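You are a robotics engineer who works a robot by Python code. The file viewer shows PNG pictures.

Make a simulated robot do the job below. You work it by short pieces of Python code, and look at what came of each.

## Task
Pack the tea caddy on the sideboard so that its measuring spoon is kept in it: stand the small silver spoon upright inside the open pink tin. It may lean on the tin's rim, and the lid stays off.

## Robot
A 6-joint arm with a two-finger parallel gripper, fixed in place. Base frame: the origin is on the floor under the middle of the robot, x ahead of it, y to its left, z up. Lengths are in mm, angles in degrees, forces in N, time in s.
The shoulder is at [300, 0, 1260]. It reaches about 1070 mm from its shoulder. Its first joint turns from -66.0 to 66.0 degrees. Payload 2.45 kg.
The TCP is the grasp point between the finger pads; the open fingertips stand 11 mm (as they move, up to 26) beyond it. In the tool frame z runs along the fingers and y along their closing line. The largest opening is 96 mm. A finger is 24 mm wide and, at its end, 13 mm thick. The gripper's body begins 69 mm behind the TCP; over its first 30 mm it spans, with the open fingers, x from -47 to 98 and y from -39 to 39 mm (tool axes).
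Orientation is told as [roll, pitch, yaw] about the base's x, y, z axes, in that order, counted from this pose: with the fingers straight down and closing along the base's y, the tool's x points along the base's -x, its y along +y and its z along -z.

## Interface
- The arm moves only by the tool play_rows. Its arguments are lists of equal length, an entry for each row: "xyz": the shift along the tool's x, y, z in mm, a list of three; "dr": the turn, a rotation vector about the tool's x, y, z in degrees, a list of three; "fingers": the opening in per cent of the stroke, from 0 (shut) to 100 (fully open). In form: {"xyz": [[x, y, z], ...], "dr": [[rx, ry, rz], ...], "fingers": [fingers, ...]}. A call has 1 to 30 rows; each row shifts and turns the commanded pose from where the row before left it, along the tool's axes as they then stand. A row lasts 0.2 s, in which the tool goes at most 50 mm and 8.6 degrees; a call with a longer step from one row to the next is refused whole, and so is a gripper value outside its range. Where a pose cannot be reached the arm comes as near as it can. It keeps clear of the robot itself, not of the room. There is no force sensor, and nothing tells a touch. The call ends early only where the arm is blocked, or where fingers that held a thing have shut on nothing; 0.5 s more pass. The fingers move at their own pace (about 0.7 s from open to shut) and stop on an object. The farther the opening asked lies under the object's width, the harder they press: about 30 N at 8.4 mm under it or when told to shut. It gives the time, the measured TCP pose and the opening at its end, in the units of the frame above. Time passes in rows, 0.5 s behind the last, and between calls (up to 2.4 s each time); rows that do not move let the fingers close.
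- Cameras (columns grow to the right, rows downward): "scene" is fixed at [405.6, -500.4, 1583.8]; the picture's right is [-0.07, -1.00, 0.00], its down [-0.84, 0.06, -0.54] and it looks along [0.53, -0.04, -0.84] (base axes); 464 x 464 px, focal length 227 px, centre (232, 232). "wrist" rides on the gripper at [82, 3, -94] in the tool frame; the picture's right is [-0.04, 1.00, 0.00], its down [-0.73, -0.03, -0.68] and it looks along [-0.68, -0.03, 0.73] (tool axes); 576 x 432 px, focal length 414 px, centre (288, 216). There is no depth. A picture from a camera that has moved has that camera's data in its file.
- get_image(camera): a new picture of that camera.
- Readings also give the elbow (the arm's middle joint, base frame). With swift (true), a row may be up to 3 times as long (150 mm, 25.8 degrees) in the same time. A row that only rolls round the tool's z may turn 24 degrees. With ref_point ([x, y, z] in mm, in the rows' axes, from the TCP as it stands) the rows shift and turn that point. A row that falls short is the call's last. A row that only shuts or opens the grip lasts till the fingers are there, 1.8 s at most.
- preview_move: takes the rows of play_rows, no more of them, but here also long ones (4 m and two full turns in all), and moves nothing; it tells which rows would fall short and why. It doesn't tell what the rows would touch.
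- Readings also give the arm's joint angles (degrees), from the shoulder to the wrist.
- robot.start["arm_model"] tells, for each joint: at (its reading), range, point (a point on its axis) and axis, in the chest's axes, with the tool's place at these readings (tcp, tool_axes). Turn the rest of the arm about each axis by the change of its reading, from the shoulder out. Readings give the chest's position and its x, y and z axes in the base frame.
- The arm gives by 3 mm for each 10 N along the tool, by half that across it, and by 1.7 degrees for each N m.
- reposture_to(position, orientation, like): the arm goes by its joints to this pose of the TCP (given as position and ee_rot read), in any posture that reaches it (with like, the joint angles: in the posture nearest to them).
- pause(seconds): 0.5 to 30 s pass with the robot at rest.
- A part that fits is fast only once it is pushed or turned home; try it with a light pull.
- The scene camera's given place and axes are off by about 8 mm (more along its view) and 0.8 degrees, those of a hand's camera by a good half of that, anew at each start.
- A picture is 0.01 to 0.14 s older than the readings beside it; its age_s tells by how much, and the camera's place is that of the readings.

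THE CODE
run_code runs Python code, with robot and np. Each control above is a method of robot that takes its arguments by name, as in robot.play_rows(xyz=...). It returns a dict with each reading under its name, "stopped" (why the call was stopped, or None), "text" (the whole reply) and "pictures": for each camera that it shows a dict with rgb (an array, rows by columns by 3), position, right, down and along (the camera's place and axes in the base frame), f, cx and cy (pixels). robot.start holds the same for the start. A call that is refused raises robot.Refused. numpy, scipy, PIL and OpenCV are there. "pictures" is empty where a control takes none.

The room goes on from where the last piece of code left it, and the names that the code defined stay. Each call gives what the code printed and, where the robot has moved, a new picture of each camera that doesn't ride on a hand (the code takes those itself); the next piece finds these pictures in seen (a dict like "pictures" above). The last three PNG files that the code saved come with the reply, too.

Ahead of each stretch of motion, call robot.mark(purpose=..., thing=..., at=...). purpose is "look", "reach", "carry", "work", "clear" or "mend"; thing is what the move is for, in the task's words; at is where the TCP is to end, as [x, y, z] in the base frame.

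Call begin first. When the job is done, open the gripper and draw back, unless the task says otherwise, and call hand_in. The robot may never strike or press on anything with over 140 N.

Request:
begin()

```text
The code runs in /workdir/runs/start0.
time_s: 0.0
position: [1023.8, -14.4, 883.5]
ee_rot: [0.0, 0.1, 0.0]
finger_gap: 96.2
joint angles: [1.2, 45.6, 0.0, 69.5, 0.0, -115.0, -1.2]
elbow: [645.4, -6.9, 976.4]
chest position: [302.3, 0.8, 1258.9]
chest axes: [[1.0, 0.0, -0.0021], [0.0, 1.0, -0.0001], [0.0021, 0.0001, 1.0]]
at 0 s; pictures: scene
```

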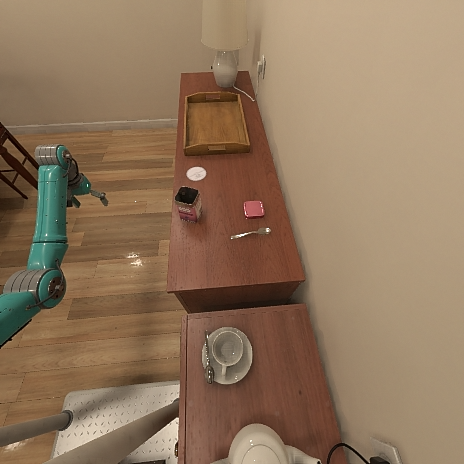

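```python
from PIL import Image
import cv2
print({k:v for k,v in robot.start.items() if k not in('pictures',)})
p=robot.start['pictures']['scene']
print({k:v for k,v in p.items() if k!='rgb'})
im=Image.fromarray(p['rgb'])
im.crop((150,150,310,310)).resize((960,960),Image.LANCZOS).save('a.png')
w=robot.get_image(camera='wrist')
print(w['text'])
pw=w['pictures']['wrist']
Image.fromarray(pw['rgb']).save('w.png')
im.resize((1160,1160),Image.LANCZOS).save('b.png')
```

```text
{'stopped': None, 'text': 'time_s: 0.0\nposition: [1023.8, -14.4, 883.5]\nee_rot: [0.0, 0.1, 0.0]\nfinger_gap: 96.2\njoint angles: [1.2, 45.6, 0.0, 69.5, 0.0, -115.0, -1.2]\nelbow: [645.4, -6.9, 976.4]\nchest position: [302.3, 0.8, 1258.9]\nchest axes: [[1.0, 0.0, -0.0021], [0.0, 1.0, -0.0001], [0.0021, 0.0001, 1.0]]', 'time_s': 0.0, 'position': [1023.8, -14.4, 883.5], 'ee_rot': [0.0, 0.1, 0.0], 'finger_gap': 96.2, 'joint angles': [1.2, 45.6, 0.0, 69.5, 0.0, -115.0, -1.2], 'elbow': [645.4, -6.9, 976.4], 'chest position': [302.3, 0.8, 1258.9], 'chest axes': [[1.0, 0.0, -0.0021], [0.0, 1.0, -0.0001], [0.0021, 0.0001, 1.0]], 'arm_model': {'at': [1.2, 45.57, 0.0, 69.48, 0.0, -114.99, -1.2], 'range': [[-64.0, 64.0], [-84.0, 124.0], [0.0, 0.0], [2.0, 147.0], [-164.0, 164.0], [-115.0, 115.0], [-172.0, 172.0]], 'point': [[-2.8, -0.1, 101.0], [-2.6, -0.1, 1.0], [93.0, -2.1, -92.3], [344.6, -7.4, -280.6], [476.4, -10.1, -264.0], [719.3, -15.3, -149.9], [719.5, -15.3, -219.9]], 'axis': [[0.0021, 0.0001, -1.0], [-0.021, -0.9998, -0.0001], [0.0, 0.0, 0.0], [-0.021, -0.9998, -0.0001], [0.9049, -0.0191, 0.4253], [-0.021, -0.9998, -0.0001], [0.0032, 0.0, -1.0]], 'slides': [False, False, False, False, False, False, False], 'tcp': [720.0, -15.2, -371.5], 'tool_axes': [[-1.0, 0.0, -0.0032], [0.0, 1.0, 0.0], [0.0032, 0.0,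 -1.0]]}}
{'position': array([ 405.6, -500.4, 1583.8]), 'right': array([-0.0723, -0.9974,  0.    ]), 'down': array([-0.8427,  0.0611, -0.535 ]), 'along': array([ 0.5336, -0.0387, -0.8449]), 'f': 226.7, 'cx': 232.0, 'cy': 232.0, 'age_s': 0.048}
taken
at 0 s; pictures: a.png, w.png, b.png
```

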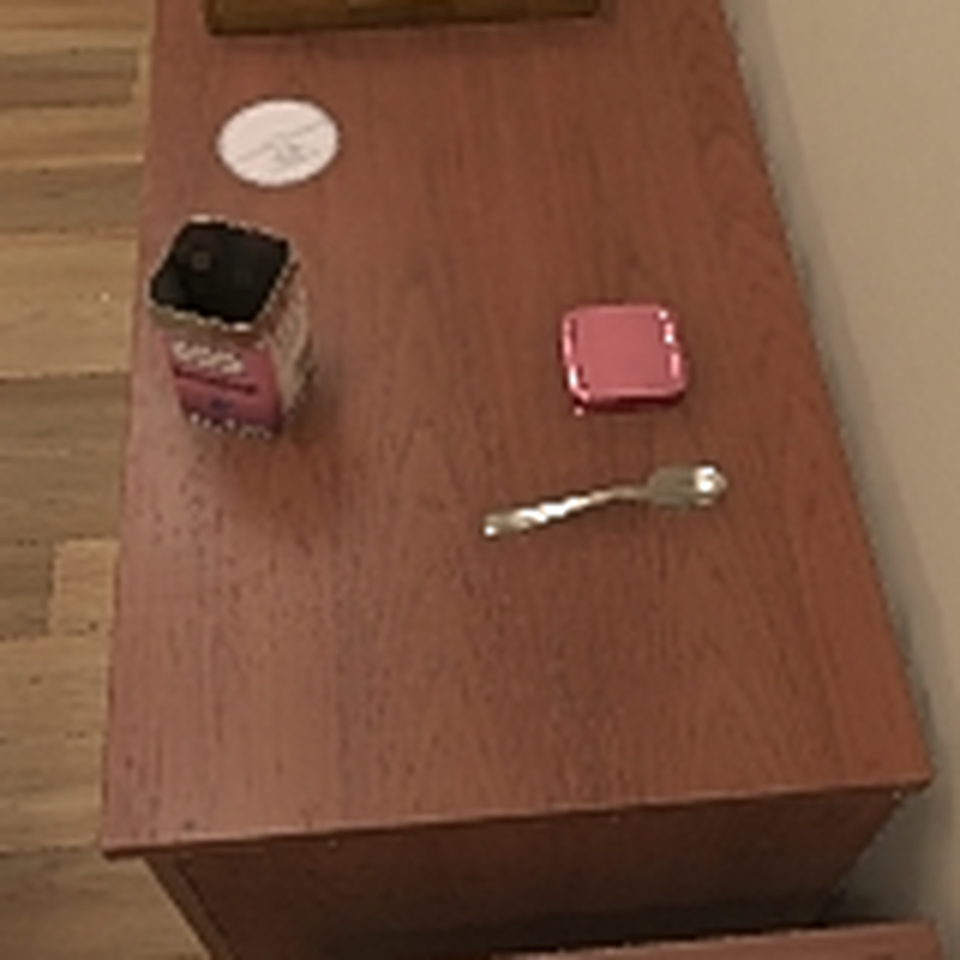

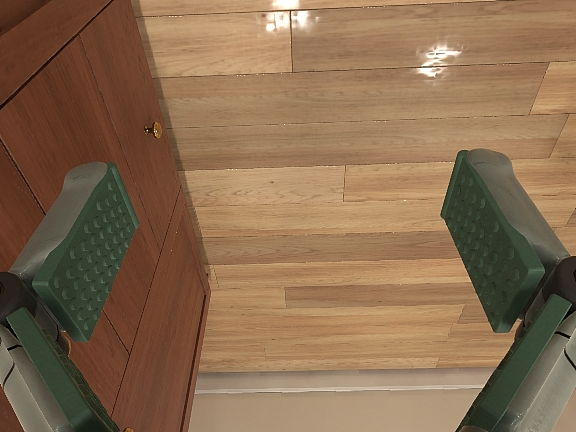

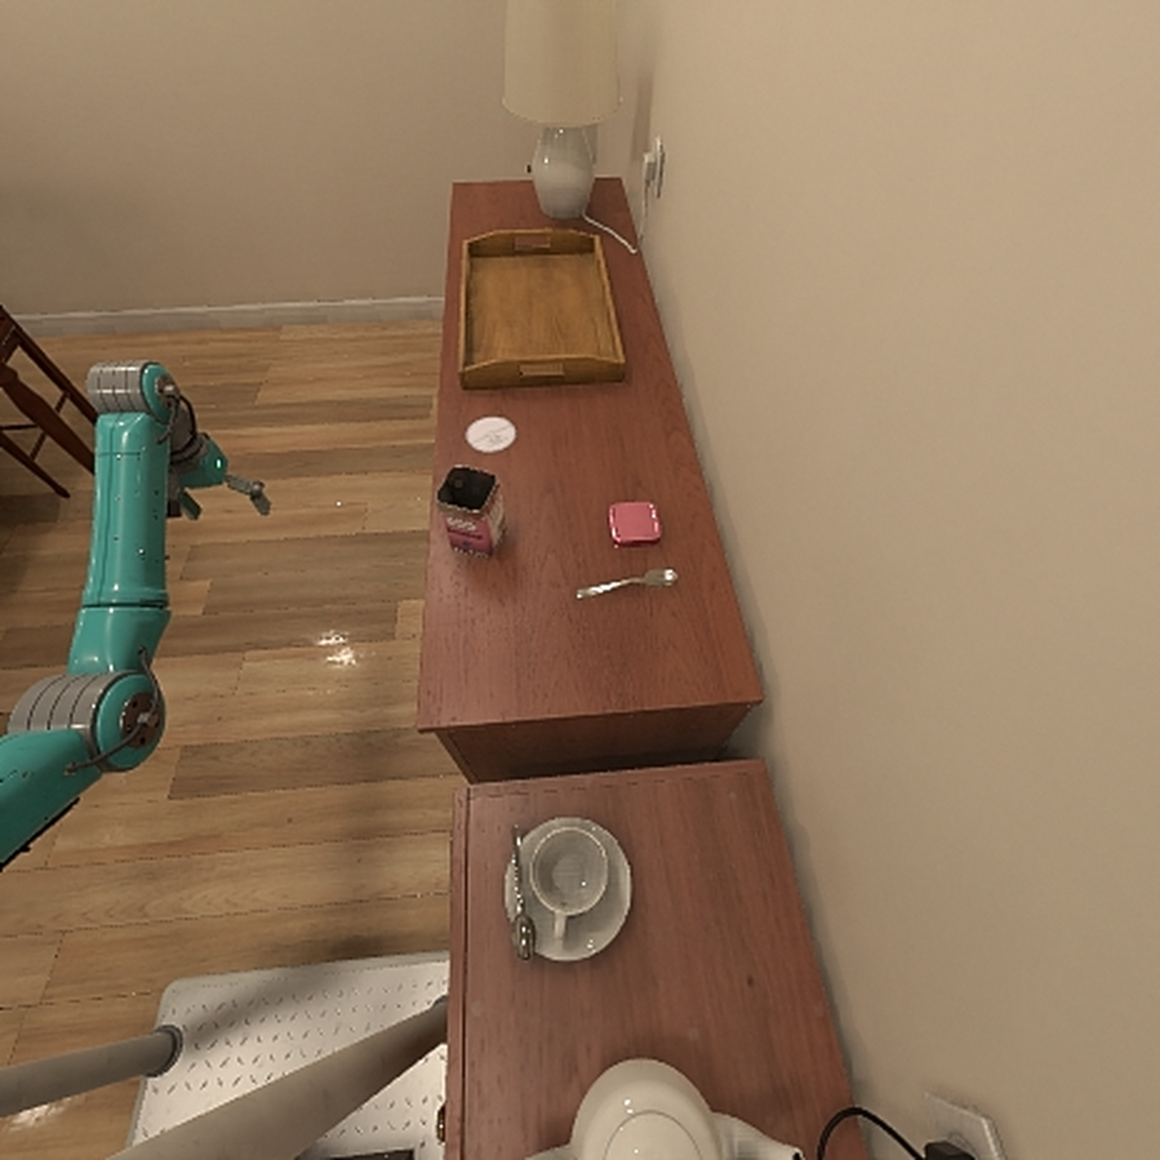

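```python
print({k:v for k,v in pw.items() if k!='rgb'})
def ray(p,u,v):
    d=np.array(p['along'])+np.array(p['right'])*(u-p['cx'])/p['f']+np.array(p['down'])*(v-p['cy'])/p['f']
    return np.array(p['position'],float),d/np.linalg.norm(d)
def atz(p,u,v,z):
    o,d=ray(p,u,v); return o+d*(z-o[2])/d[2]
def aty(p,u,v,y):
    o,d=ray(p,u,v); return o+d*(y-o[1])/d[1]
def proj(p,X):
    X=np.array(X,float)-p['position']
    z=X@p['along']; return np.array([p['cx']+p['f']*(X@p['right'])/z,p['cy']+p['f']*(X@p['down'])/z]).T
np.set_printoptions(precision=1,suppress=True)
for uv in [(131,0),(178,172),(210,290)]: print('floor',atz(pw,*uv,0))
for z in (650,700,750,800,850,900):
    print(z,[atz(p,*uv,z)[:2] for uv in [(167.2,292),(181,73),(305,279.5),(248.5,71),(230.7,238),(271,230.5),(254,209),(190,218)]])
Image.fromarray(pw['rgb']).crop((0,0,288,432)).resize((864,1296),Image.LANCZOS).point(lambda x:min(255,x*1.7)).save('w.png')
im.crop((160,270,330,440)).resize((1020,1020),Image.LANCZOS).save('a.png')
```

```text
{'position': array([941.1, -13.4, 977.1]), 'right': array([ 0.0396,  0.9992, -0.001 ]), 'down': array([ 0.7336, -0.0284,  0.679 ]), 'along': array([ 0.6784, -0.0277, -0.7341]), 'f': 413.5, 'cx': 288.0, 'cy': 216.0, 'age_s': 0.015}
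floor [1192.6 -365.5   -0. ]
floor [1656.  -365.5    0. ]
floor [2221.1 -366.4   -0. ]
650 [array([ 719.1, -251.9]), array([2674. , -216.4]), array([ 731.3, -839.1]), array([2668.7, -811.1]), array([ 961.8, -534.5]), array([ 990.2, -734.2]), array([1128.5, -667.8]), array([1094.6, -336.7])]
700 [array([ 702.3, -265.2]), array([2552.5, -231.6]), array([ 713.8, -820.9]), array([2547.5, -794.4]), array([ 932. , -532.7]), array([ 958.9, -721.7]), array([1089.8, -658.8]), array([1057.7, -345.5])]
750 [array([ 685.6, -278.5]), array([2431. , -246.8]), array([ 696.4, -802.8]), array([2426.3, -777.8]), array([ 902.3, -530.8]), array([ 927.6, -709.2]), array([1051.1, -649.8]), array([1020.8, -354.2])]
800 [array([ 668.8, -291.8]), array([2309.6, -262. ]), array([ 678.9, -784.7]), array([2305.2, -761.2]), array([ 872.5, -529. ]), array([ 896.3, -696.7]), array([1012.4, -640.9]), array([ 983.9, -363. ])]
850 [array([ 652. , -305.1]), array([2188.1, -277.2]), array([ 661.5, -766.5]), array([2184. , -744.5]), array([ 842.7, -527.2]), array([ 865. , -684.2]), array([ 973.7, -631.9]), array([ 947. , -371.8])]
900 [array([ 635.2, -318.4]), array([2066.7, -292.5]), array([ 644.1, -748.4]), array([2062.8, -727.9]), array([ 812.9, -525.4]), array([ 833.7, -671.6]), array([ 935. , -622.9]), array([ 910.1, -380.5])]
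at 0 s; pictures: w.png, a.png
```

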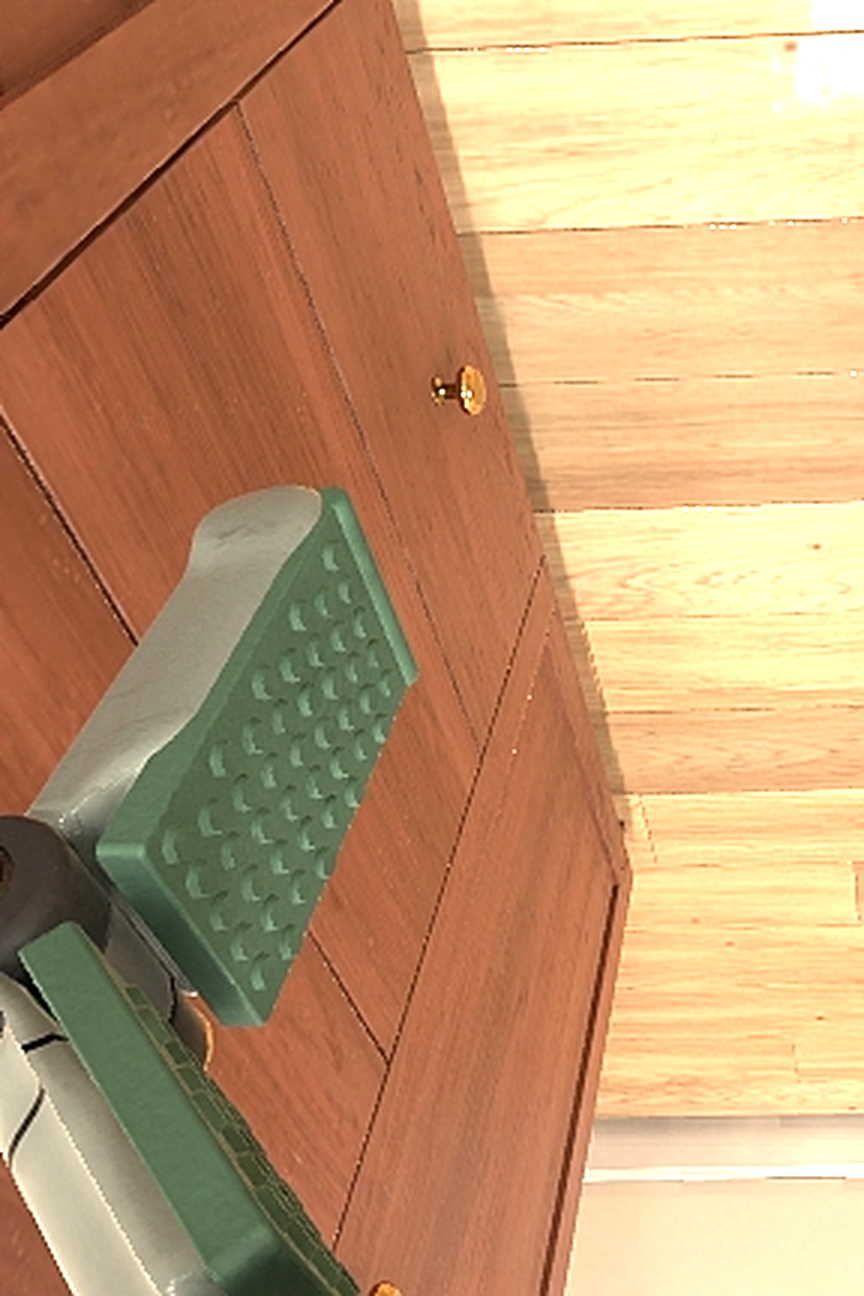

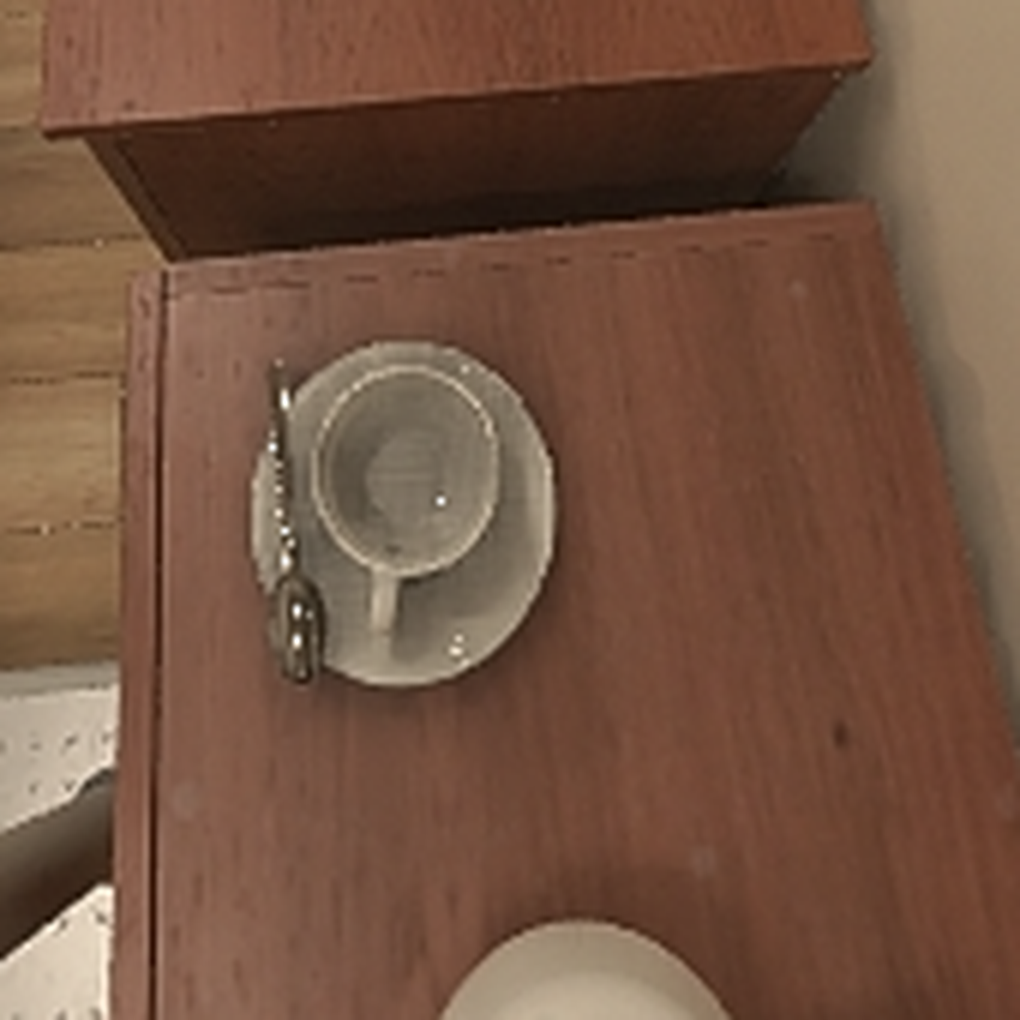

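```python
from scipy.spatial.transform import Rotation as Rot, Slerp
from scipy.optimize import least_squares
am=robot.start['arm_model']
CP=np.array(robot.start['chest position']); CA=np.array(robot.start['chest axes']).T
R0=np.diag([-1.,1,-1])
def rpy2R(r): return Rot.from_euler('xyz',r,degrees=True).as_matrix()@R0
def R2rpy(R): return Rot.from_matrix(R@R0.T).as_euler('xyz',degrees=True)
def fk(q,pts=False):
    R=np.eye(3);t=np.zeros(3);P=[]
    for i in range(7):
        a=np.array(am['axis'][i]);c=np.array(am['point'][i])
        P.append(CP+CA@(R@c+t))
        if np.linalg.norm(a)<.5: continue
        Ri=Rot.from_rotvec(a/np.linalg.norm(a)*np.radians(q[i]-am['at'][i])).as_matrix()
        t=R@(c-Ri@c)+t;R=R@Ri
    X=CP+CA@(R@np.array(am['tcp'])+t);RR=CA@R@np.array(am['tool_axes']).T
    return (X,RR,P) if pts else (X,RR)
idx=[0,1,3,4,5,6]
def ik(X,R,q0):
    def f(v):
        q=np.zeros(7);q[idx]=v;x,r=fk(q)
        return np.r_[x-X,Rot.from_matrix(r@R.T).as_rotvec()*300]
    s=least_squares(f,np.array(q0,float)[idx]);q=np.zeros(7);q[idx]=s.x
    return q,np.linalg.norm(s.fun)
q0=np.array(am['at']);print(fk(q0))
def graspR(head,tilt):
    s=np.array([np.cos(np.radians(head)),np.sin(np.radians(head)),0]);t=np.radians(tilt);up=np.array([0,0,1.])
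    z=s*np.sin(t)-up*np.cos(t);x=s*np.cos(t)+up*np.sin(t)
    return np.c_[x,np.cross(z,x),z]
for tilt in (15,25,35):
  for X in ([832,-540,900],[825,-500,980],[820,-470,1040],[830,-530,1040]):
    q,e=ik(np.array(X,float),graspR(-82,tilt),[40,45,0,70,0,-100,-130]);P=fk(q,True)[2]
    print(tilt,X,q,round(e,1),P[3],P[4],P[5])
for z in (850,875,900):
    b=atz(p,195.5,223.3,z); 
    o,d=ray(p,192.5,205.3); t=np.linalg.norm((b-o)[:2])/np.linalg.norm(d[:2]); print(z,b,o+d*t)
im.crop((165,178,215,228)).resize((1000,1000),Image.BICUBIC).save('a.png')
im.crop((222,195,282,255)).resize((1020,1020),Image.BICUBIC).save('b.png')
```

```text
(array([1021.5,  -14.4,  885.9]), array([[-1.,  0.,  0.],
       [-0.,  1., -0.],
       [-0., -0., -1.]]))
15 [832, -540, 900] [  42.7   44.8    0.    72.    -9.8 -104.9 -144.2] 0.0 [ 551.5 -231.7  972.7] [ 648.1 -320.7  993.1] [ 824.1 -483.2 1114.1]
15 [825, -500, 980] [  40.6   45.8    0.    82.9  -11.1 -116.9 -144.7] 0.0 [ 563.8 -225.9  979.2] [ 658.2 -306.8 1026.2] [ 817.1 -443.2 1194.1]
15 [820, -470, 1040] [  38.9   48.2    0.    88.8  -12.5 -125.2 -145.2] 0.0 [ 579.1 -225.   993.7] [ 669.6 -298.  1058. ] [ 812.1 -413.2 1254.1]
15 [830, -530, 1040] [  42.2   53.1    0.    78.   -10.9 -119.  -146.5] 0.0 [ 581.7 -255.1 1025.6] [ 672.3 -337.2 1077.7] [ 822.1 -473.2 1254.1]
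25 [832, -540, 900] [  40.8   40.4    0.    78.3  -16.4  -99.  -144.2] 0.0 [ 541.9 -208.2  947.5] [ 640.8 -293.4  972.1] [ 819.1 -447.3 1100.9]
25 [825, -500, 980] [  38.5   41.9    0.    88.6  -18.1 -110.8 -145.9] 0.0 [ 556.2 -203.6  956. ] [ 652.3 -280.  1006.7] [ 812.1 -407.3 1180.9]
25 [820, -470, 1040] [  36.7   44.5    0.    94.2  -20.1 -119.  -147.6] 0.0 [ 573.5 -203.3  971.2] [ 665.1 -271.4 1039.1] [ 807.1 -377.3 1240.9]
25 [830, -530, 1040] [  40.2   49.     0.    84.4  -17.8 -113.3 -148.3] 0.0 [ 576.8 -233.9  999. ] [ 668.4 -311.3 1056.2] [ 817.1 -437.3 1240.9]
35 [832, -540, 900] [  38.9   36.2    0.    82.9  -23.1  -91.9 -143.3] 0.0 [ 530.4 -185.2  925.1] [ 631.9 -267.   950.8] [ 814.4 -414.1 1081.5]
35 [825, -500, 980] [  36.4   37.9    0.    93.   -24.9 -103.5 -146.3] 0.0 [ 545.8 -181.   933.9] [ 644.3 -253.6  985.7] [ 807.4 -374.1 1161.5]
35 [820, -470, 1040] [  34.4   40.7    0.    98.7  -27.1 -111.7 -148.8] 0.0 [ 564.6 -181.   948.9] [ 658.2 -245.1 1018. ] [ 802.4 -344.1 1221.5]
35 [830, -530, 1040] [  38.3   44.9    0.    89.7  -24.4 -106.3 -149.2] 0.0 [ 569.2 -212.1  973.6] [ 662.5 -285.6 1033.1] [ 812.4 -404.1 1221.5]
850 [ 919.7 -394.   850. ] [ 920.6 -398.4  959.9]
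875 [ 902.2 -397.6  875. ] [ 903.1 -401.8  981.2]
900 [ 884.7 -401.2  900. ] [ 885.5 -405.3 1002.4]
at 0 s; pictures: a.png, b.png
```

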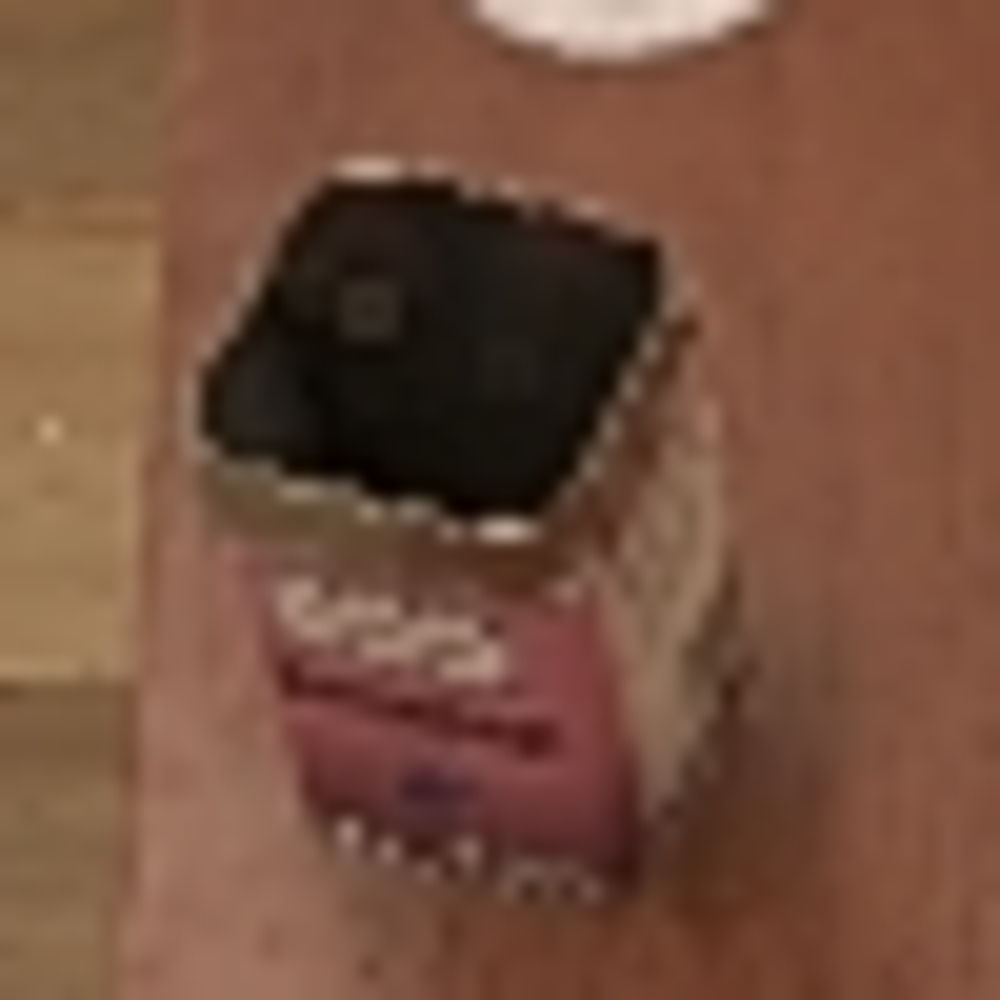

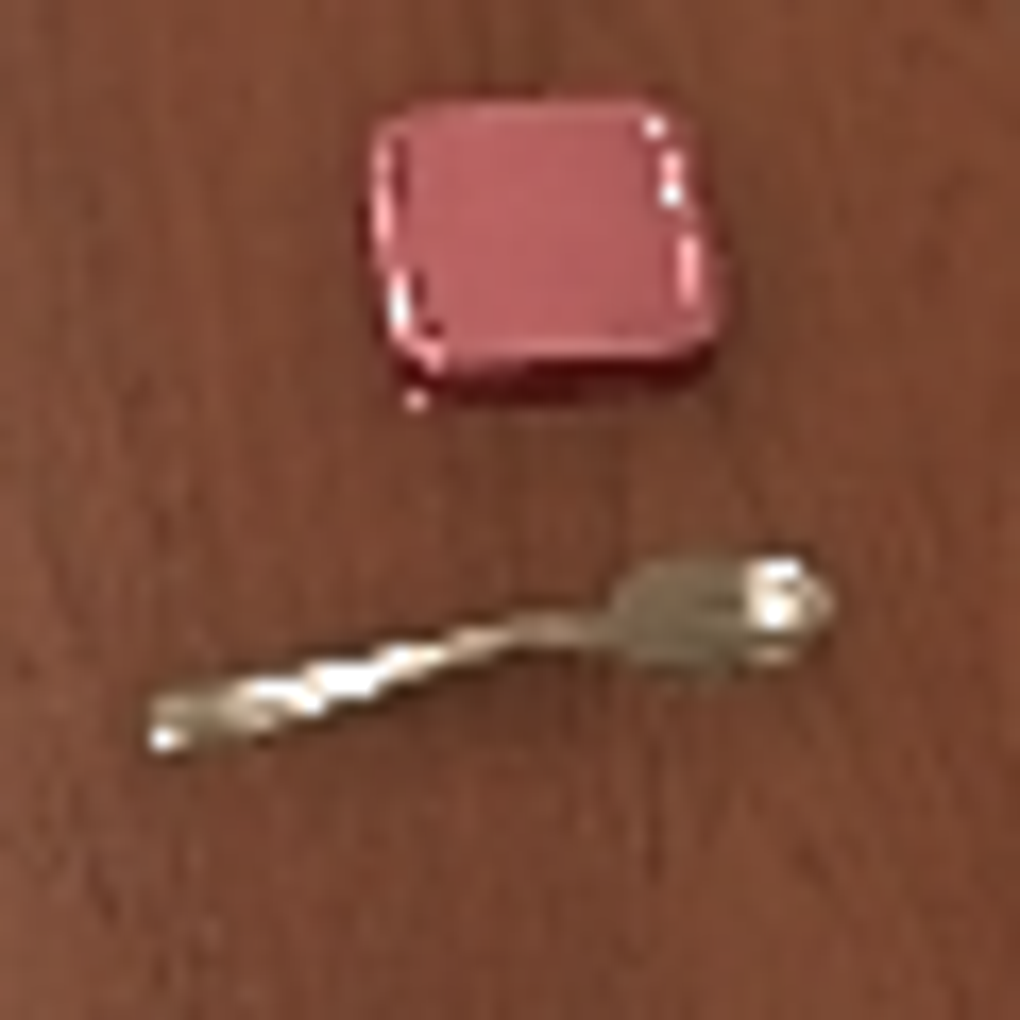

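```python
from scipy.interpolate import CubicSpline, PchipInterpolator
Xs=np.array(robot.start['position']);Rs=rpy2R(robot.start['ee_rot'])
camP=Rs.T@(pw['position']-Xs);camR=Rs.T@np.c_[pw['right'],pw['down'],pw['along']]
def vcam(X,R):
    A=R@camR
    return dict(position=X+R@camP,right=A[:,0],down=A[:,1],along=A[:,2],f=413.5,cx=288,cy=216)
Q=np.array([q0,[14,47,0,83,-4,-109,-58],[29,46.5,0,92,-10,-107,-112],[39,44,0,85,-17.5,-110,-146]])
sp=PchipInterpolator([0,1,2,3],Q)
for s in np.linspace(0,3,13):
    X,R,P=fk(sp(s),True);c=vcam(X,R)
    print(s,X,R2rpy(R),'tin top',proj(c,[945,-378,980]),'bot',proj(c,[945,-378,875]),'spoon',proj(c,[828,-526,875]),proj(c,[849,-678,875]),'elb',P[3],P[4])
```

```text
0.0 [1021.5  -14.4  885.9] [-0.  -0.1  0. ] tin top [-10489.7    676.5] bot [-1368.5   -38.7] spoon [-13635.5  -3487.7] [-7866.  -1221.9] elb [646.3  -6.6 977.6] [778.1  -9.3 993.9]
0.25 [1035.5  -56.3  919. ] [-2.4 -5.9 11.2] tin top [11159.6  2241.6] bot [-1873.   -761.6] spoon [4376.8 2413.2] [6140.  2592.2] elb [648.2 -24.9 981. ] [ 778.1  -34.4 1007.3]
0.5 [1042.7 -101.4  950.4] [-7.4 -9.7 22.4] tin top [4747.1 2380.7] bot [-1869.5 -1720.4] spoon [1984.2 1816. ] [2436.6 1743.2] elb [648.4 -44.3 983.8] [ 775.5  -60.6 1019.2]
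0.75 [1042.6 -148.9  978.6] [-13.7 -10.5  33.4] tin top [4741.9 4536.2] bot [ -835.2 -1826.5] spoon [1247.9 1881.4] [1556.4 1721.4] elb [646.7 -64.4 985.6] [ 770.2  -87.4 1028.9]
1.0 [1035.  -197.7 1002.1] [-19.7  -8.3  43.4] tin top [-2580.6 -5871.6] bot [   68.7 -1135.9] spoon [ 786.5 2442.5] [1128.6 2007.2] elb [642.8 -84.9 986.3] [ 762.3 -114.7 1036.1]
1.25 [1019.9 -249.9 1023.8] [-24.8  -3.6  52.6] tin top [ 242.1 -893.4] bot [ 423.6 -532.7] spoon [-272.5 6948.5] [ 804.5 3155. ] elb [ 636.3 -107.   986.1] [ 751.2 -143.6 1042. ]
1.5 [ 997.6 -304.3 1044.7] [-28.5   3.2  60.5] tin top [ 445.2 -194.7] bot [ 500.5 -171.9] spoon [ 1316.1 -2492.1] [  6507.3 -85848.1] elb [ 627.5 -130.   985.4] [ 736.8 -173.5 1047.2]
1.75 [ 970.7 -355.2 1060. ] [-29.6  10.8  67.2] tin top [432.7  60.6] bot [475.4  28. ] spoon [ 848.7 -630.9] [  830.  -1818.9] elb [ 617.2 -151.6  984.4] [ 721.2 -201.4 1050.5]
2.0 [ 943.8 -398.5 1064.8] [-27.8  17.7  73. ] tin top [377. 186.] bot [419.8 139.7] spoon [ 675.8 -213.5] [ 659.9 -748. ] elb [ 606.9 -169.6  983.2] [ 707.  -225.1 1050.7]
2.25 [ 917.6 -434.7 1057.9] [-23.1  22.8  78.9] tin top [306.8 264.5] bot [353.8 208.1] spoon [562.7 -42.9] [ 554.2 -421. ] elb [ 596.4 -184.1  981.1] [ 694.4 -244.9 1047.1]
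2.5 [ 890.  -466.2 1041.5] [-16.3  25.9  85.5] tin top [222.5 328. ] bot [279.3 256.4] spoon [469.3  47. ] [ 466.  -278.6] elb [ 585.2 -196.1  977.7] [ 681.9 -262.6 1040. ]
2.75 [ 861.7 -492.3 1016.2] [-8.1 26.5 92.2] tin top [120.1 394.2] bot [196.3 295.2] spoon [386.4  96.1] [ 385.1 -228.4] elb [ 573.8 -205.6  973.2] [ 670.1 -277.8 1029.5]
3.0 [ 833.3 -512.2  982.7] [ 0.3 24.3 98.3] tin top [-15.3 489.8] bot [ 99.7 336. ] spoon [307.3 123.8] [ 301.6 -248.3] elb [ 563.  -212.6  968.2] [ 659.4 -290.6 1015.8]
at 0 s; pictures: none, as the robot has not moved
```

```python
Q=np.array([q0,[14,47.5,0,85,-4,-110,-58],[29,47.5,0,94,-10,-109,-112],[39,44.5,0,86,-17.5,-111,-146]])
sp=PchipInterpolator([0,1,2,3],Q)
cmd=dict(X=Xs.copy(),R=Rs.copy())
def rows(poses,fing):
    X,R=cmd['X'],cmd['R'];a=[];b=[]
    for x,r in poses:
        a.append((R.T@(x-X)).tolist());b.append(np.degrees(Rot.from_matrix(R.T@r).as_rotvec()).tolist());X,R=x,r
    f=[float(fing)]*len(a) if np.isscalar(fing) else [float(v) for v in fing]
    return dict(xyz=a,dr=b,fingers=f)
def info(rw): print(len(rw['xyz']),'max step',np.linalg.norm(rw['xyz'],axis=1).max(),np.linalg.norm(rw['dr'],axis=1).max())
def go(poses,fing):
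    r=robot.play_rows(**rows(poses,fing));cmd['X'],cmd['R']=poses[-1]
    print(r['text'],'\nstopped',r['stopped'],'cmd',cmd['X'],R2rpy(cmd['R']));return r
def orth(R): return Rot.from_matrix(R).as_matrix()
def pose(s):
    X,R=fk(sp(s));return X+np.array([2.3,0,-2.4]),orth(R)
W=[]
def shot(name='w.png',k=2):
    w=robot.get_image(camera='wrist')['pictures']['wrist'];W.append(w)
    Image.fromarray(w['rgb']).resize((576*k,432*k),Image.LANCZOS).save(name);print(len(W)-1,w['position']);return w
def ease(n,r=2):
    v=np.minimum(1,np.minimum(np.arange(1,n+1),np.arange(n,0,-1))/(r+.5));return np.cumsum(v)/v.sum()
ps=[pose(s) for s in 1.75*ease(13)]
rw=rows(ps,100);info(rw)
pv=robot.preview_move(**rw);print(pv['text'])
print(ps[-1][0])
```

```text
13 max step 38.19695027182957 7.840185251231039
every row is in reach
[ 967.2 -352.1 1078.6]
at 0 s; pictures: scene
```

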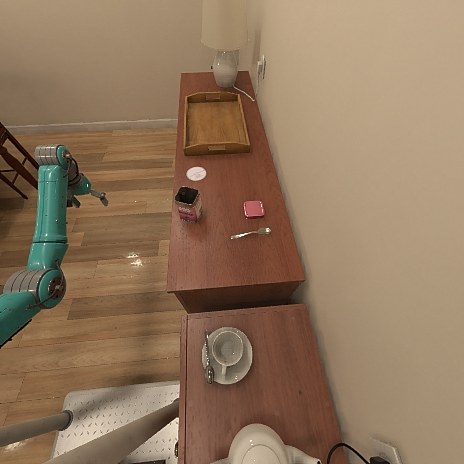

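```python
robot.mark(purpose='reach',thing='small silver spoon',at=[832,-540,900])
r=go(ps,100)
w=shot()
```

```text
time_s: 3.8
position: [964.9, -354.6, 1081.3]
ee_rot: [-30.6, 10.8, 66.6]
finger_gap: 96.2
joint angles: [25.7, 47.4, 0.0, 93.6, -8.5, -109.3, -100.3]
elbow: [621.5, -152.7, 988.2]
joints allow a turn about the tool's z of: [270.0, -70.0]
chest position: [302.5, -0.3, 1258.7]
chest axes: [[1.0, -0.0001, -0.002], [0.0001, 1.0, 0.0004], [0.002, -0.0004, 1.0]] 
stopped None cmd [ 967.2 -352.1 1078.6] [-30.6  10.6  66.8]
0 [ 891.8 -395.5 1173.4]
at 4 s; pictures: scene, w.png
```

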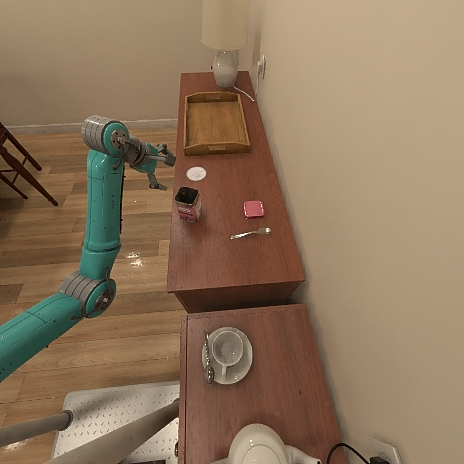

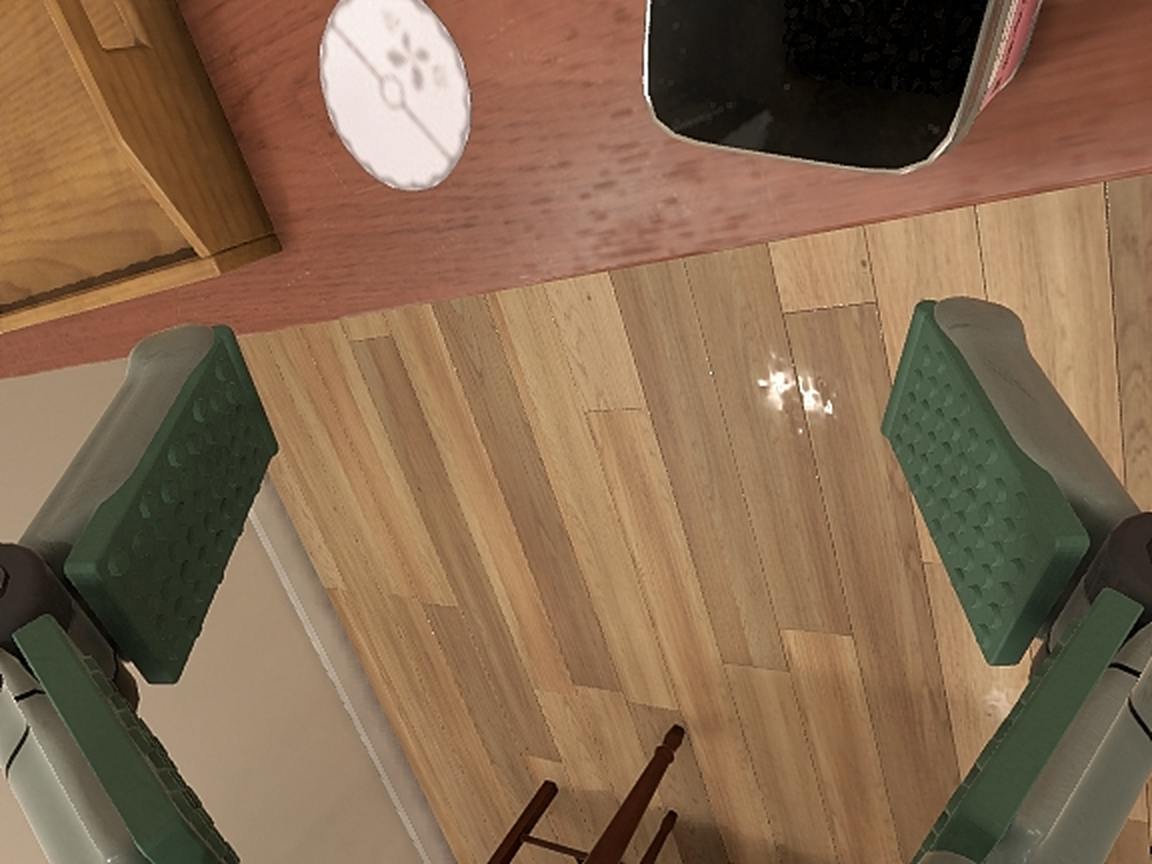

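```python
def tri(*obs):
    A=np.zeros((3,3));b=np.zeros(3);L=[]
    for c,u,v in obs:
        o,d=ray(c,u,v);M=np.eye(3)-np.outer(d,d);A+=M;b+=M@o;L.append((M,o))
    X=np.linalg.solve(A,b);return X,np.array([np.linalg.norm(M@(X-o)) for M,o in L])
print('coaster',tri((W[0],196,45.5),(p,196.5,173.7)))
print('tray corner',tri((W[0],141,125),(p,185.3,156)))
print('tin corner near',tri((W[0],461,83),(p,174.8,199.5)))
print('tin corner far',tri((W[0],328,61),(p,181.5,186.5)))
for z in (840,860,880): print([atz(W[0],u,v,z) for u,v in [(0,189),(288,139),(575,87)]])
Image.fromarray((255*(W[0]['rgb']/255.)**.45).astype('uint8')).crop((300,0,540,120)).resize((1200,600),Image.LANCZOS).save('a.png')
```

```text
coaster (array([1072.8, -413.9,  971.2]), array([5.5, 5.5]))
tray corner (array([1074.1, -383.8, 1042. ]), array([5.2, 5.2]))
tin corner near (array([ 931. , -352.4,  984.1]), array([11.2, 11.2]))
tin corner far (array([ 971. , -377.5, 1010. ]), array([11.7, 11.7]))
[array([1826.5, -324.1,  840. ]), array([1127.4, -320.9,  840. ]), array([ 894.5, -321.3,  840. ])]
[array([1770.5, -328.4,  860. ]), array([1113.2, -325.4,  860. ]), array([ 894.4, -325.7,  860. ])]
[array([1714.4, -332.7,  880. ]), array([1099.1, -329.9,  880. ]), array([ 894.2, -330.2,  880. ])]
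at 4 s; pictures: a.png
```

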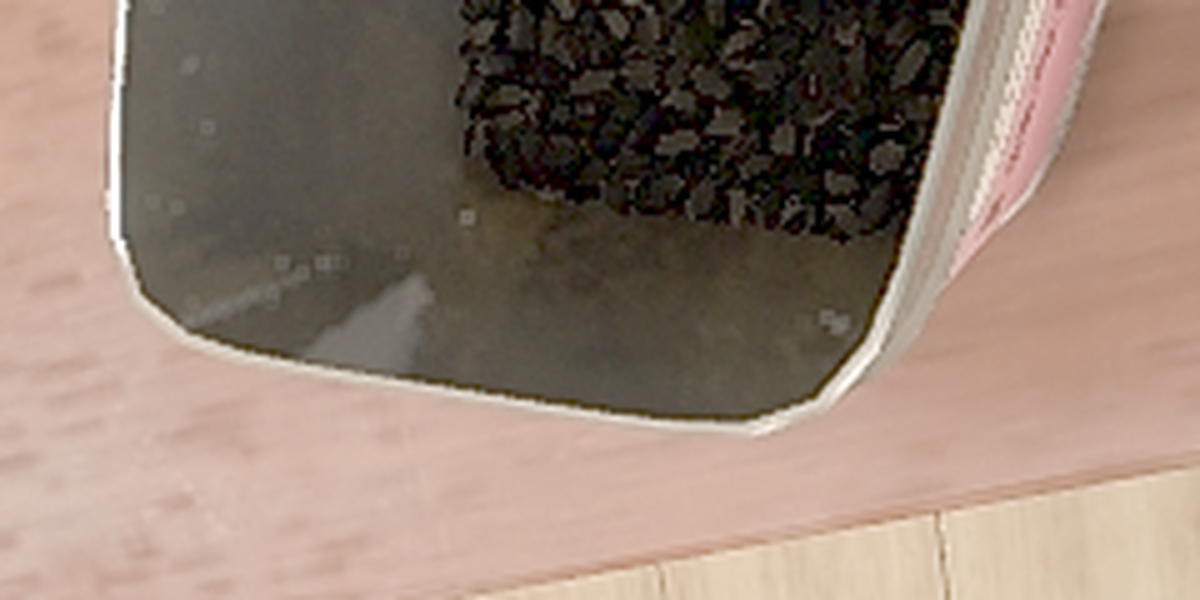

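```python
ps=[pose(s) for s in 1.75+0.65*ease(6)]
info(rows(ps,100))
robot.mark(purpose='reach',thing='small silver spoon',at=[832,-540,900])
r=go(ps,100)
w=shot()
Image.fromarray((255*(w['rgb']/255.)**.5).astype('uint8')).resize((1152,864),Image.LANCZOS).save('w.png')
```

```text
6 max step 27.212037543509023 4.819283316352312
time_s: 5.3
position: [897.3, -451.6, 1071.4]
ee_rot: [-20.5, 25.0, 82.0]
finger_gap: 96.2
joint angles: [33.7, 46.8, 0.0, 93.2, -12.4, -109.6, -127.6]
elbow: [594.7, -194.4, 987.1]
joints allow a turn about the tool's z of: [300.0, -40.0]
chest position: [302.5, -0.5, 1258.7]
chest axes: [[1.0, 0.0, -0.0019], [0.0, 1.0, 0.0006], [0.0019, -0.0006, 1.0]] 
stopped None cmd [ 899.6 -451.  1069.3] [-20.4  25.2  82. ]
1 [ 856.5 -485.6 1184. ]
at 5 s; pictures: scene, w.png
```

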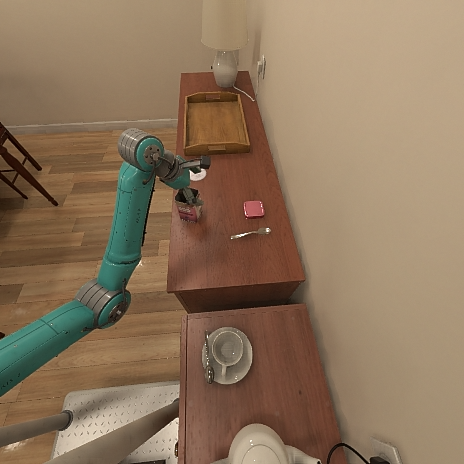

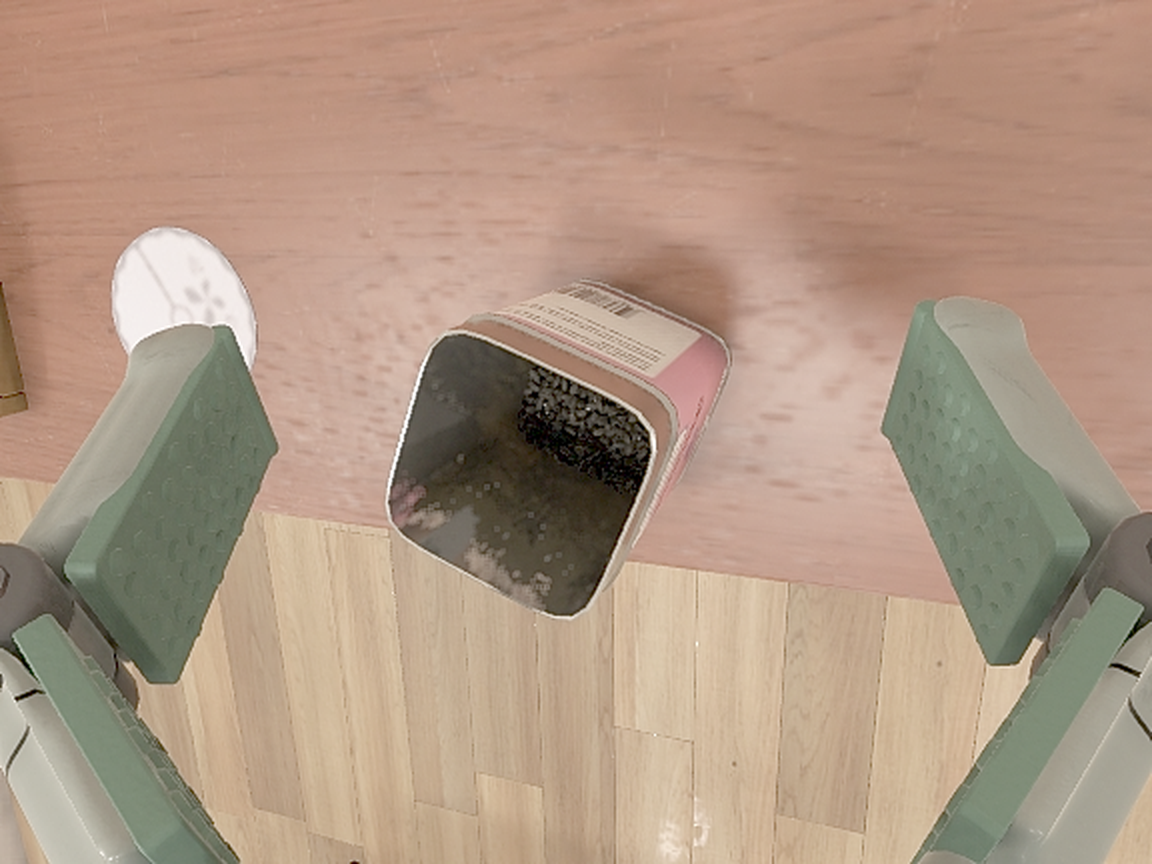

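```python
print('coaster',tri((W[0],196,45.5),(W[1],90,156.5)))
print('tray corner',tri((W[0],141,125),(W[1],13.5,204)))
print('tin v1',tri((W[0],452.5,85.7),(W[1],286.5,308.7)))
print('tin v2',tri((W[0],323.5,48),(W[1],194,250)))
print('tea corner',tri((W[0],398,33),(W[1],261,217)))
for z in (840,860,880): print([atz(W[1],u,v,z) for u,v in [(0,238.5),(135,255),(477,302)]])
def crop(w,box,k,name,g=.6):
    Image.fromarray((255*(w['rgb']/255.)**g).astype('uint8')).crop(box).resize(((box[2]-box[0])*k,(box[3]-box[1])*k),Image.BICUBIC).save(name)
crop(W[1],(180,125,380,325),5,'a.png',.5)
```

```text
coaster (array([1181.4, -427.8,  862.4]), array([0.5, 0.5]))
tray corner (array([1294.6, -372.6,  869.4]), array([0.1, 0.1]))
tin v1 (array([ 935.8, -361.4,  976.4]), array([1.7, 1.7]))
tin v2 (array([ 993. , -393.2,  979.3]), array([0.1, 0.1]))
tea corner (array([ 987.7, -387.2,  885.3]), array([0.9, 0.9]))
[array([1373.3, -313.8,  840. ]), array([1162.9, -315.7,  840. ]), array([ 815.1, -314.2,  840. ])]
[array([1343.2, -323.8,  860. ]), array([1145.1, -325.6,  860. ]), array([ 817.5, -324.2,  860. ])]
[array([1313.2, -333.8,  880. ]), array([1127.3, -335.5,  880. ]), array([ 819.9, -334.1,  880. ])]
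at 5 s; pictures: a.png
```

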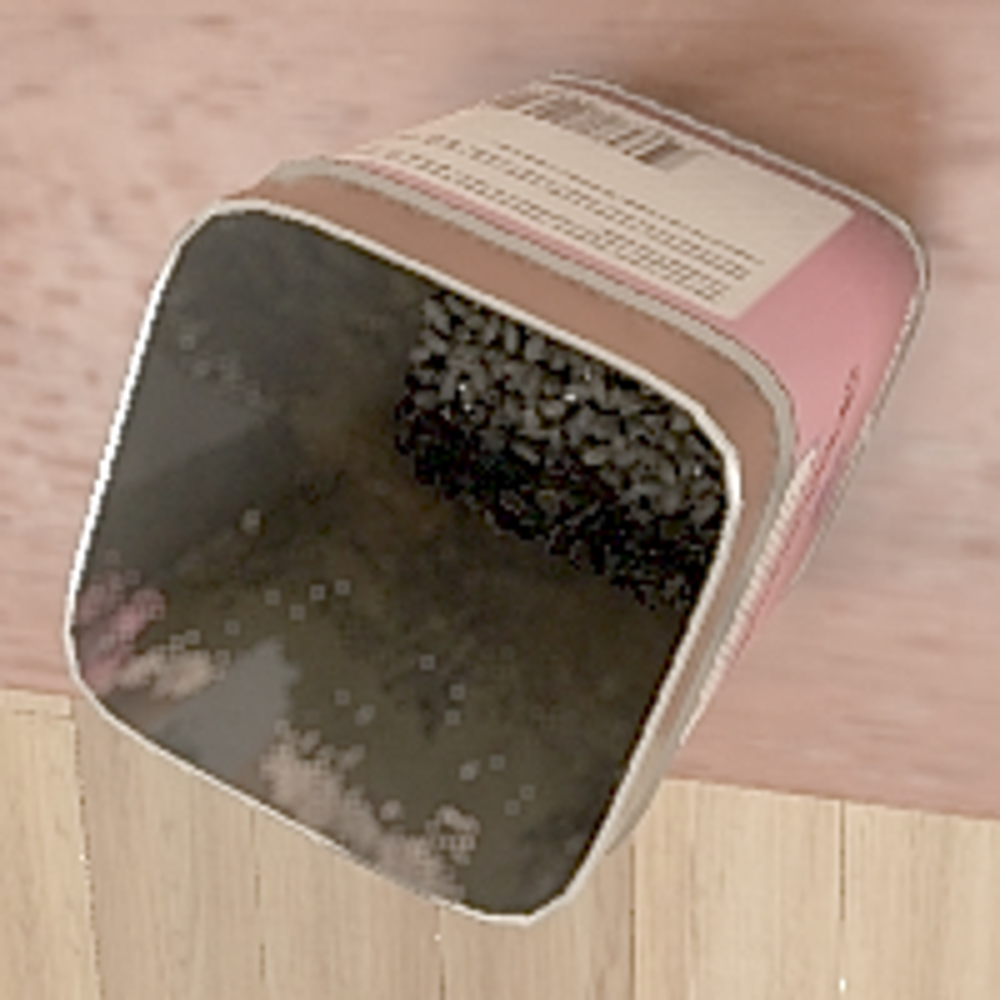

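```python
rim=[(215,208),(265,205),(460,283),(690,410),(735,470),(737,510),(680,660),(575,895),(530,920),(470,915),(280,825),(110,722),(75,680),(68,630),(120,420),(175,250)]
RP=np.array([atz(W[1],180+u/5,125+v/5,977) for u,v in rim]);print(RP[:,:2].T)
print(cv2.minAreaRect(RP[:,:2].astype('float32')))
for z in (858,864,870):print(np.array([atz(W[1],180+u/5,125+v/5,z) for u,v in [(550,74),(600,78),(870,183),(915,225),(930,275),(810,550)]])[:,:2].T)
print('scene coaster',atz(p,196.5,173.7,864))
sr=[(181.8,186.6),(198.5,189.8),(192,204.7),(174.7,200)]
print('scene rim',[atz(p,*uv,977) for uv in sr],np.mean([atz(p,*uv,977) for uv in sr],0))
print('scene spoon',atz(p,230.7,237.7,866),atz(p,271,230.5,872))
print('edge',atz(p,167.2,292,863),atz(p,181,73,863))
```

```text
[[ 970.3  964.   940.6  914.4  909.4  909.1  915.5  928.5  934.2  942.
   967.   990.1  994.6  995.   985.   975.9]
 [-445.6 -446.2 -438.5 -425.9 -419.6 -415.1 -396.8 -365.4 -361.1 -360.5
  -368.7 -379.6 -384.7 -391.4 -419.5 -440.5]]
((952.390380859375, -403.04229736328125), (74.54851531982422, 72.88445281982422), 67.67208099365234)
[[ 971.7  963.   918.   910.6  908.   926.6]
 [-447.5 -447.  -431.3 -424.9 -416.9 -368.6]]
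[[ 969.6  961.   916.9  909.6  907.1  925.3]
 [-448.2 -447.8 -432.3 -426.  -418.2 -370.7]]
[[ 967.4  959.1  915.7  908.6  906.1  924. ]
 [-448.9 -448.5 -433.3 -427.1 -419.4 -372.9]]
scene coaster [1180.7 -396.8  864. ]
scene rim [array([ 996.5, -360.6,  977. ]), array([ 976.4, -421.2,  977. ]), array([ 909.3, -399.4,  977. ]), array([ 934.7, -338.9,  977. ])] [ 954.2 -380.   977. ]
scene spoon [ 834.5 -526.7  866. ] [ 851.2 -678.6  872. ]
edge [ 647.6 -308.6  863. ] [2156.6 -281.2  863. ]
at 5 s; pictures: none, as the robot has not moved
```

```python
def line(X1,R1,n,r=2):
    sl=Slerp([0,1],Rot.from_matrix([cmd['R'],R1]));X0=cmd['X'].copy();X1=np.array(X1,float)
    return [(X0+(X1-X0)*s,sl(min(s,1)).as_matrix()) for s in ease(n,r)]
Rg=graspR(-84.5,20)
Rm=Slerp([0,1],Rot.from_matrix([cmd['R'],Rg]))(.8).as_matrix()
Xm=np.array([858,-548,1005.])
print(ik(Xm,Rm,r['joint angles']))
c=vcam(Xm,Rm);print(c['position'],proj(c,[834,-549,866]),proj(c,[842,-635,878]))
ps=line(Xm,Rm,6)
rw=rows(ps,np.linspace(92,60,6));info(rw)
pv=robot.preview_move(**rw);print(pv['text'])
if 'every row' in pv['text']:
    robot.mark(purpose='reach',thing='small silver spoon',at=[836,-568,893])
    r=go(ps,np.linspace(92,60,6));w=shot()
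```

```text
(array([  41. ,   50.9,    0. ,   75.2,  -13. , -107.7, -140.7]), np.float64(5.210644714713361e-10))
[ 852.9 -591.5 1122. ] [349.1 128.7] [350.9 -39. ]
6 max step 28.085830192445236 3.687439111460944
every row is in reach
time_s: 7.0
position: [857.0, -549.9, 1007.9]
ee_rot: [-3.9, 21.4, 93.1]
finger_gap: 57.6
joint angles: [41.2, 51.0, 0.0, 76.0, -12.9, -108.5, -141.1]
elbow: [580.3, -244.4, 1014.4]
joints allow a turn about the tool's z of: [310.0, -30.0]
chest position: [302.4, -0.7, 1258.8]
chest axes: [[1.0, 0.0, -0.0019], [0.0, 1.0, 0.0007], [0.0019, -0.0007, 1.0]] 
stopped None cmd [ 858. -548. 1005.] [-3.9 21.4 93. ]
2 [ 849.9 -593.2 1124.4]
at 7 s; pictures: scene, w.png
```

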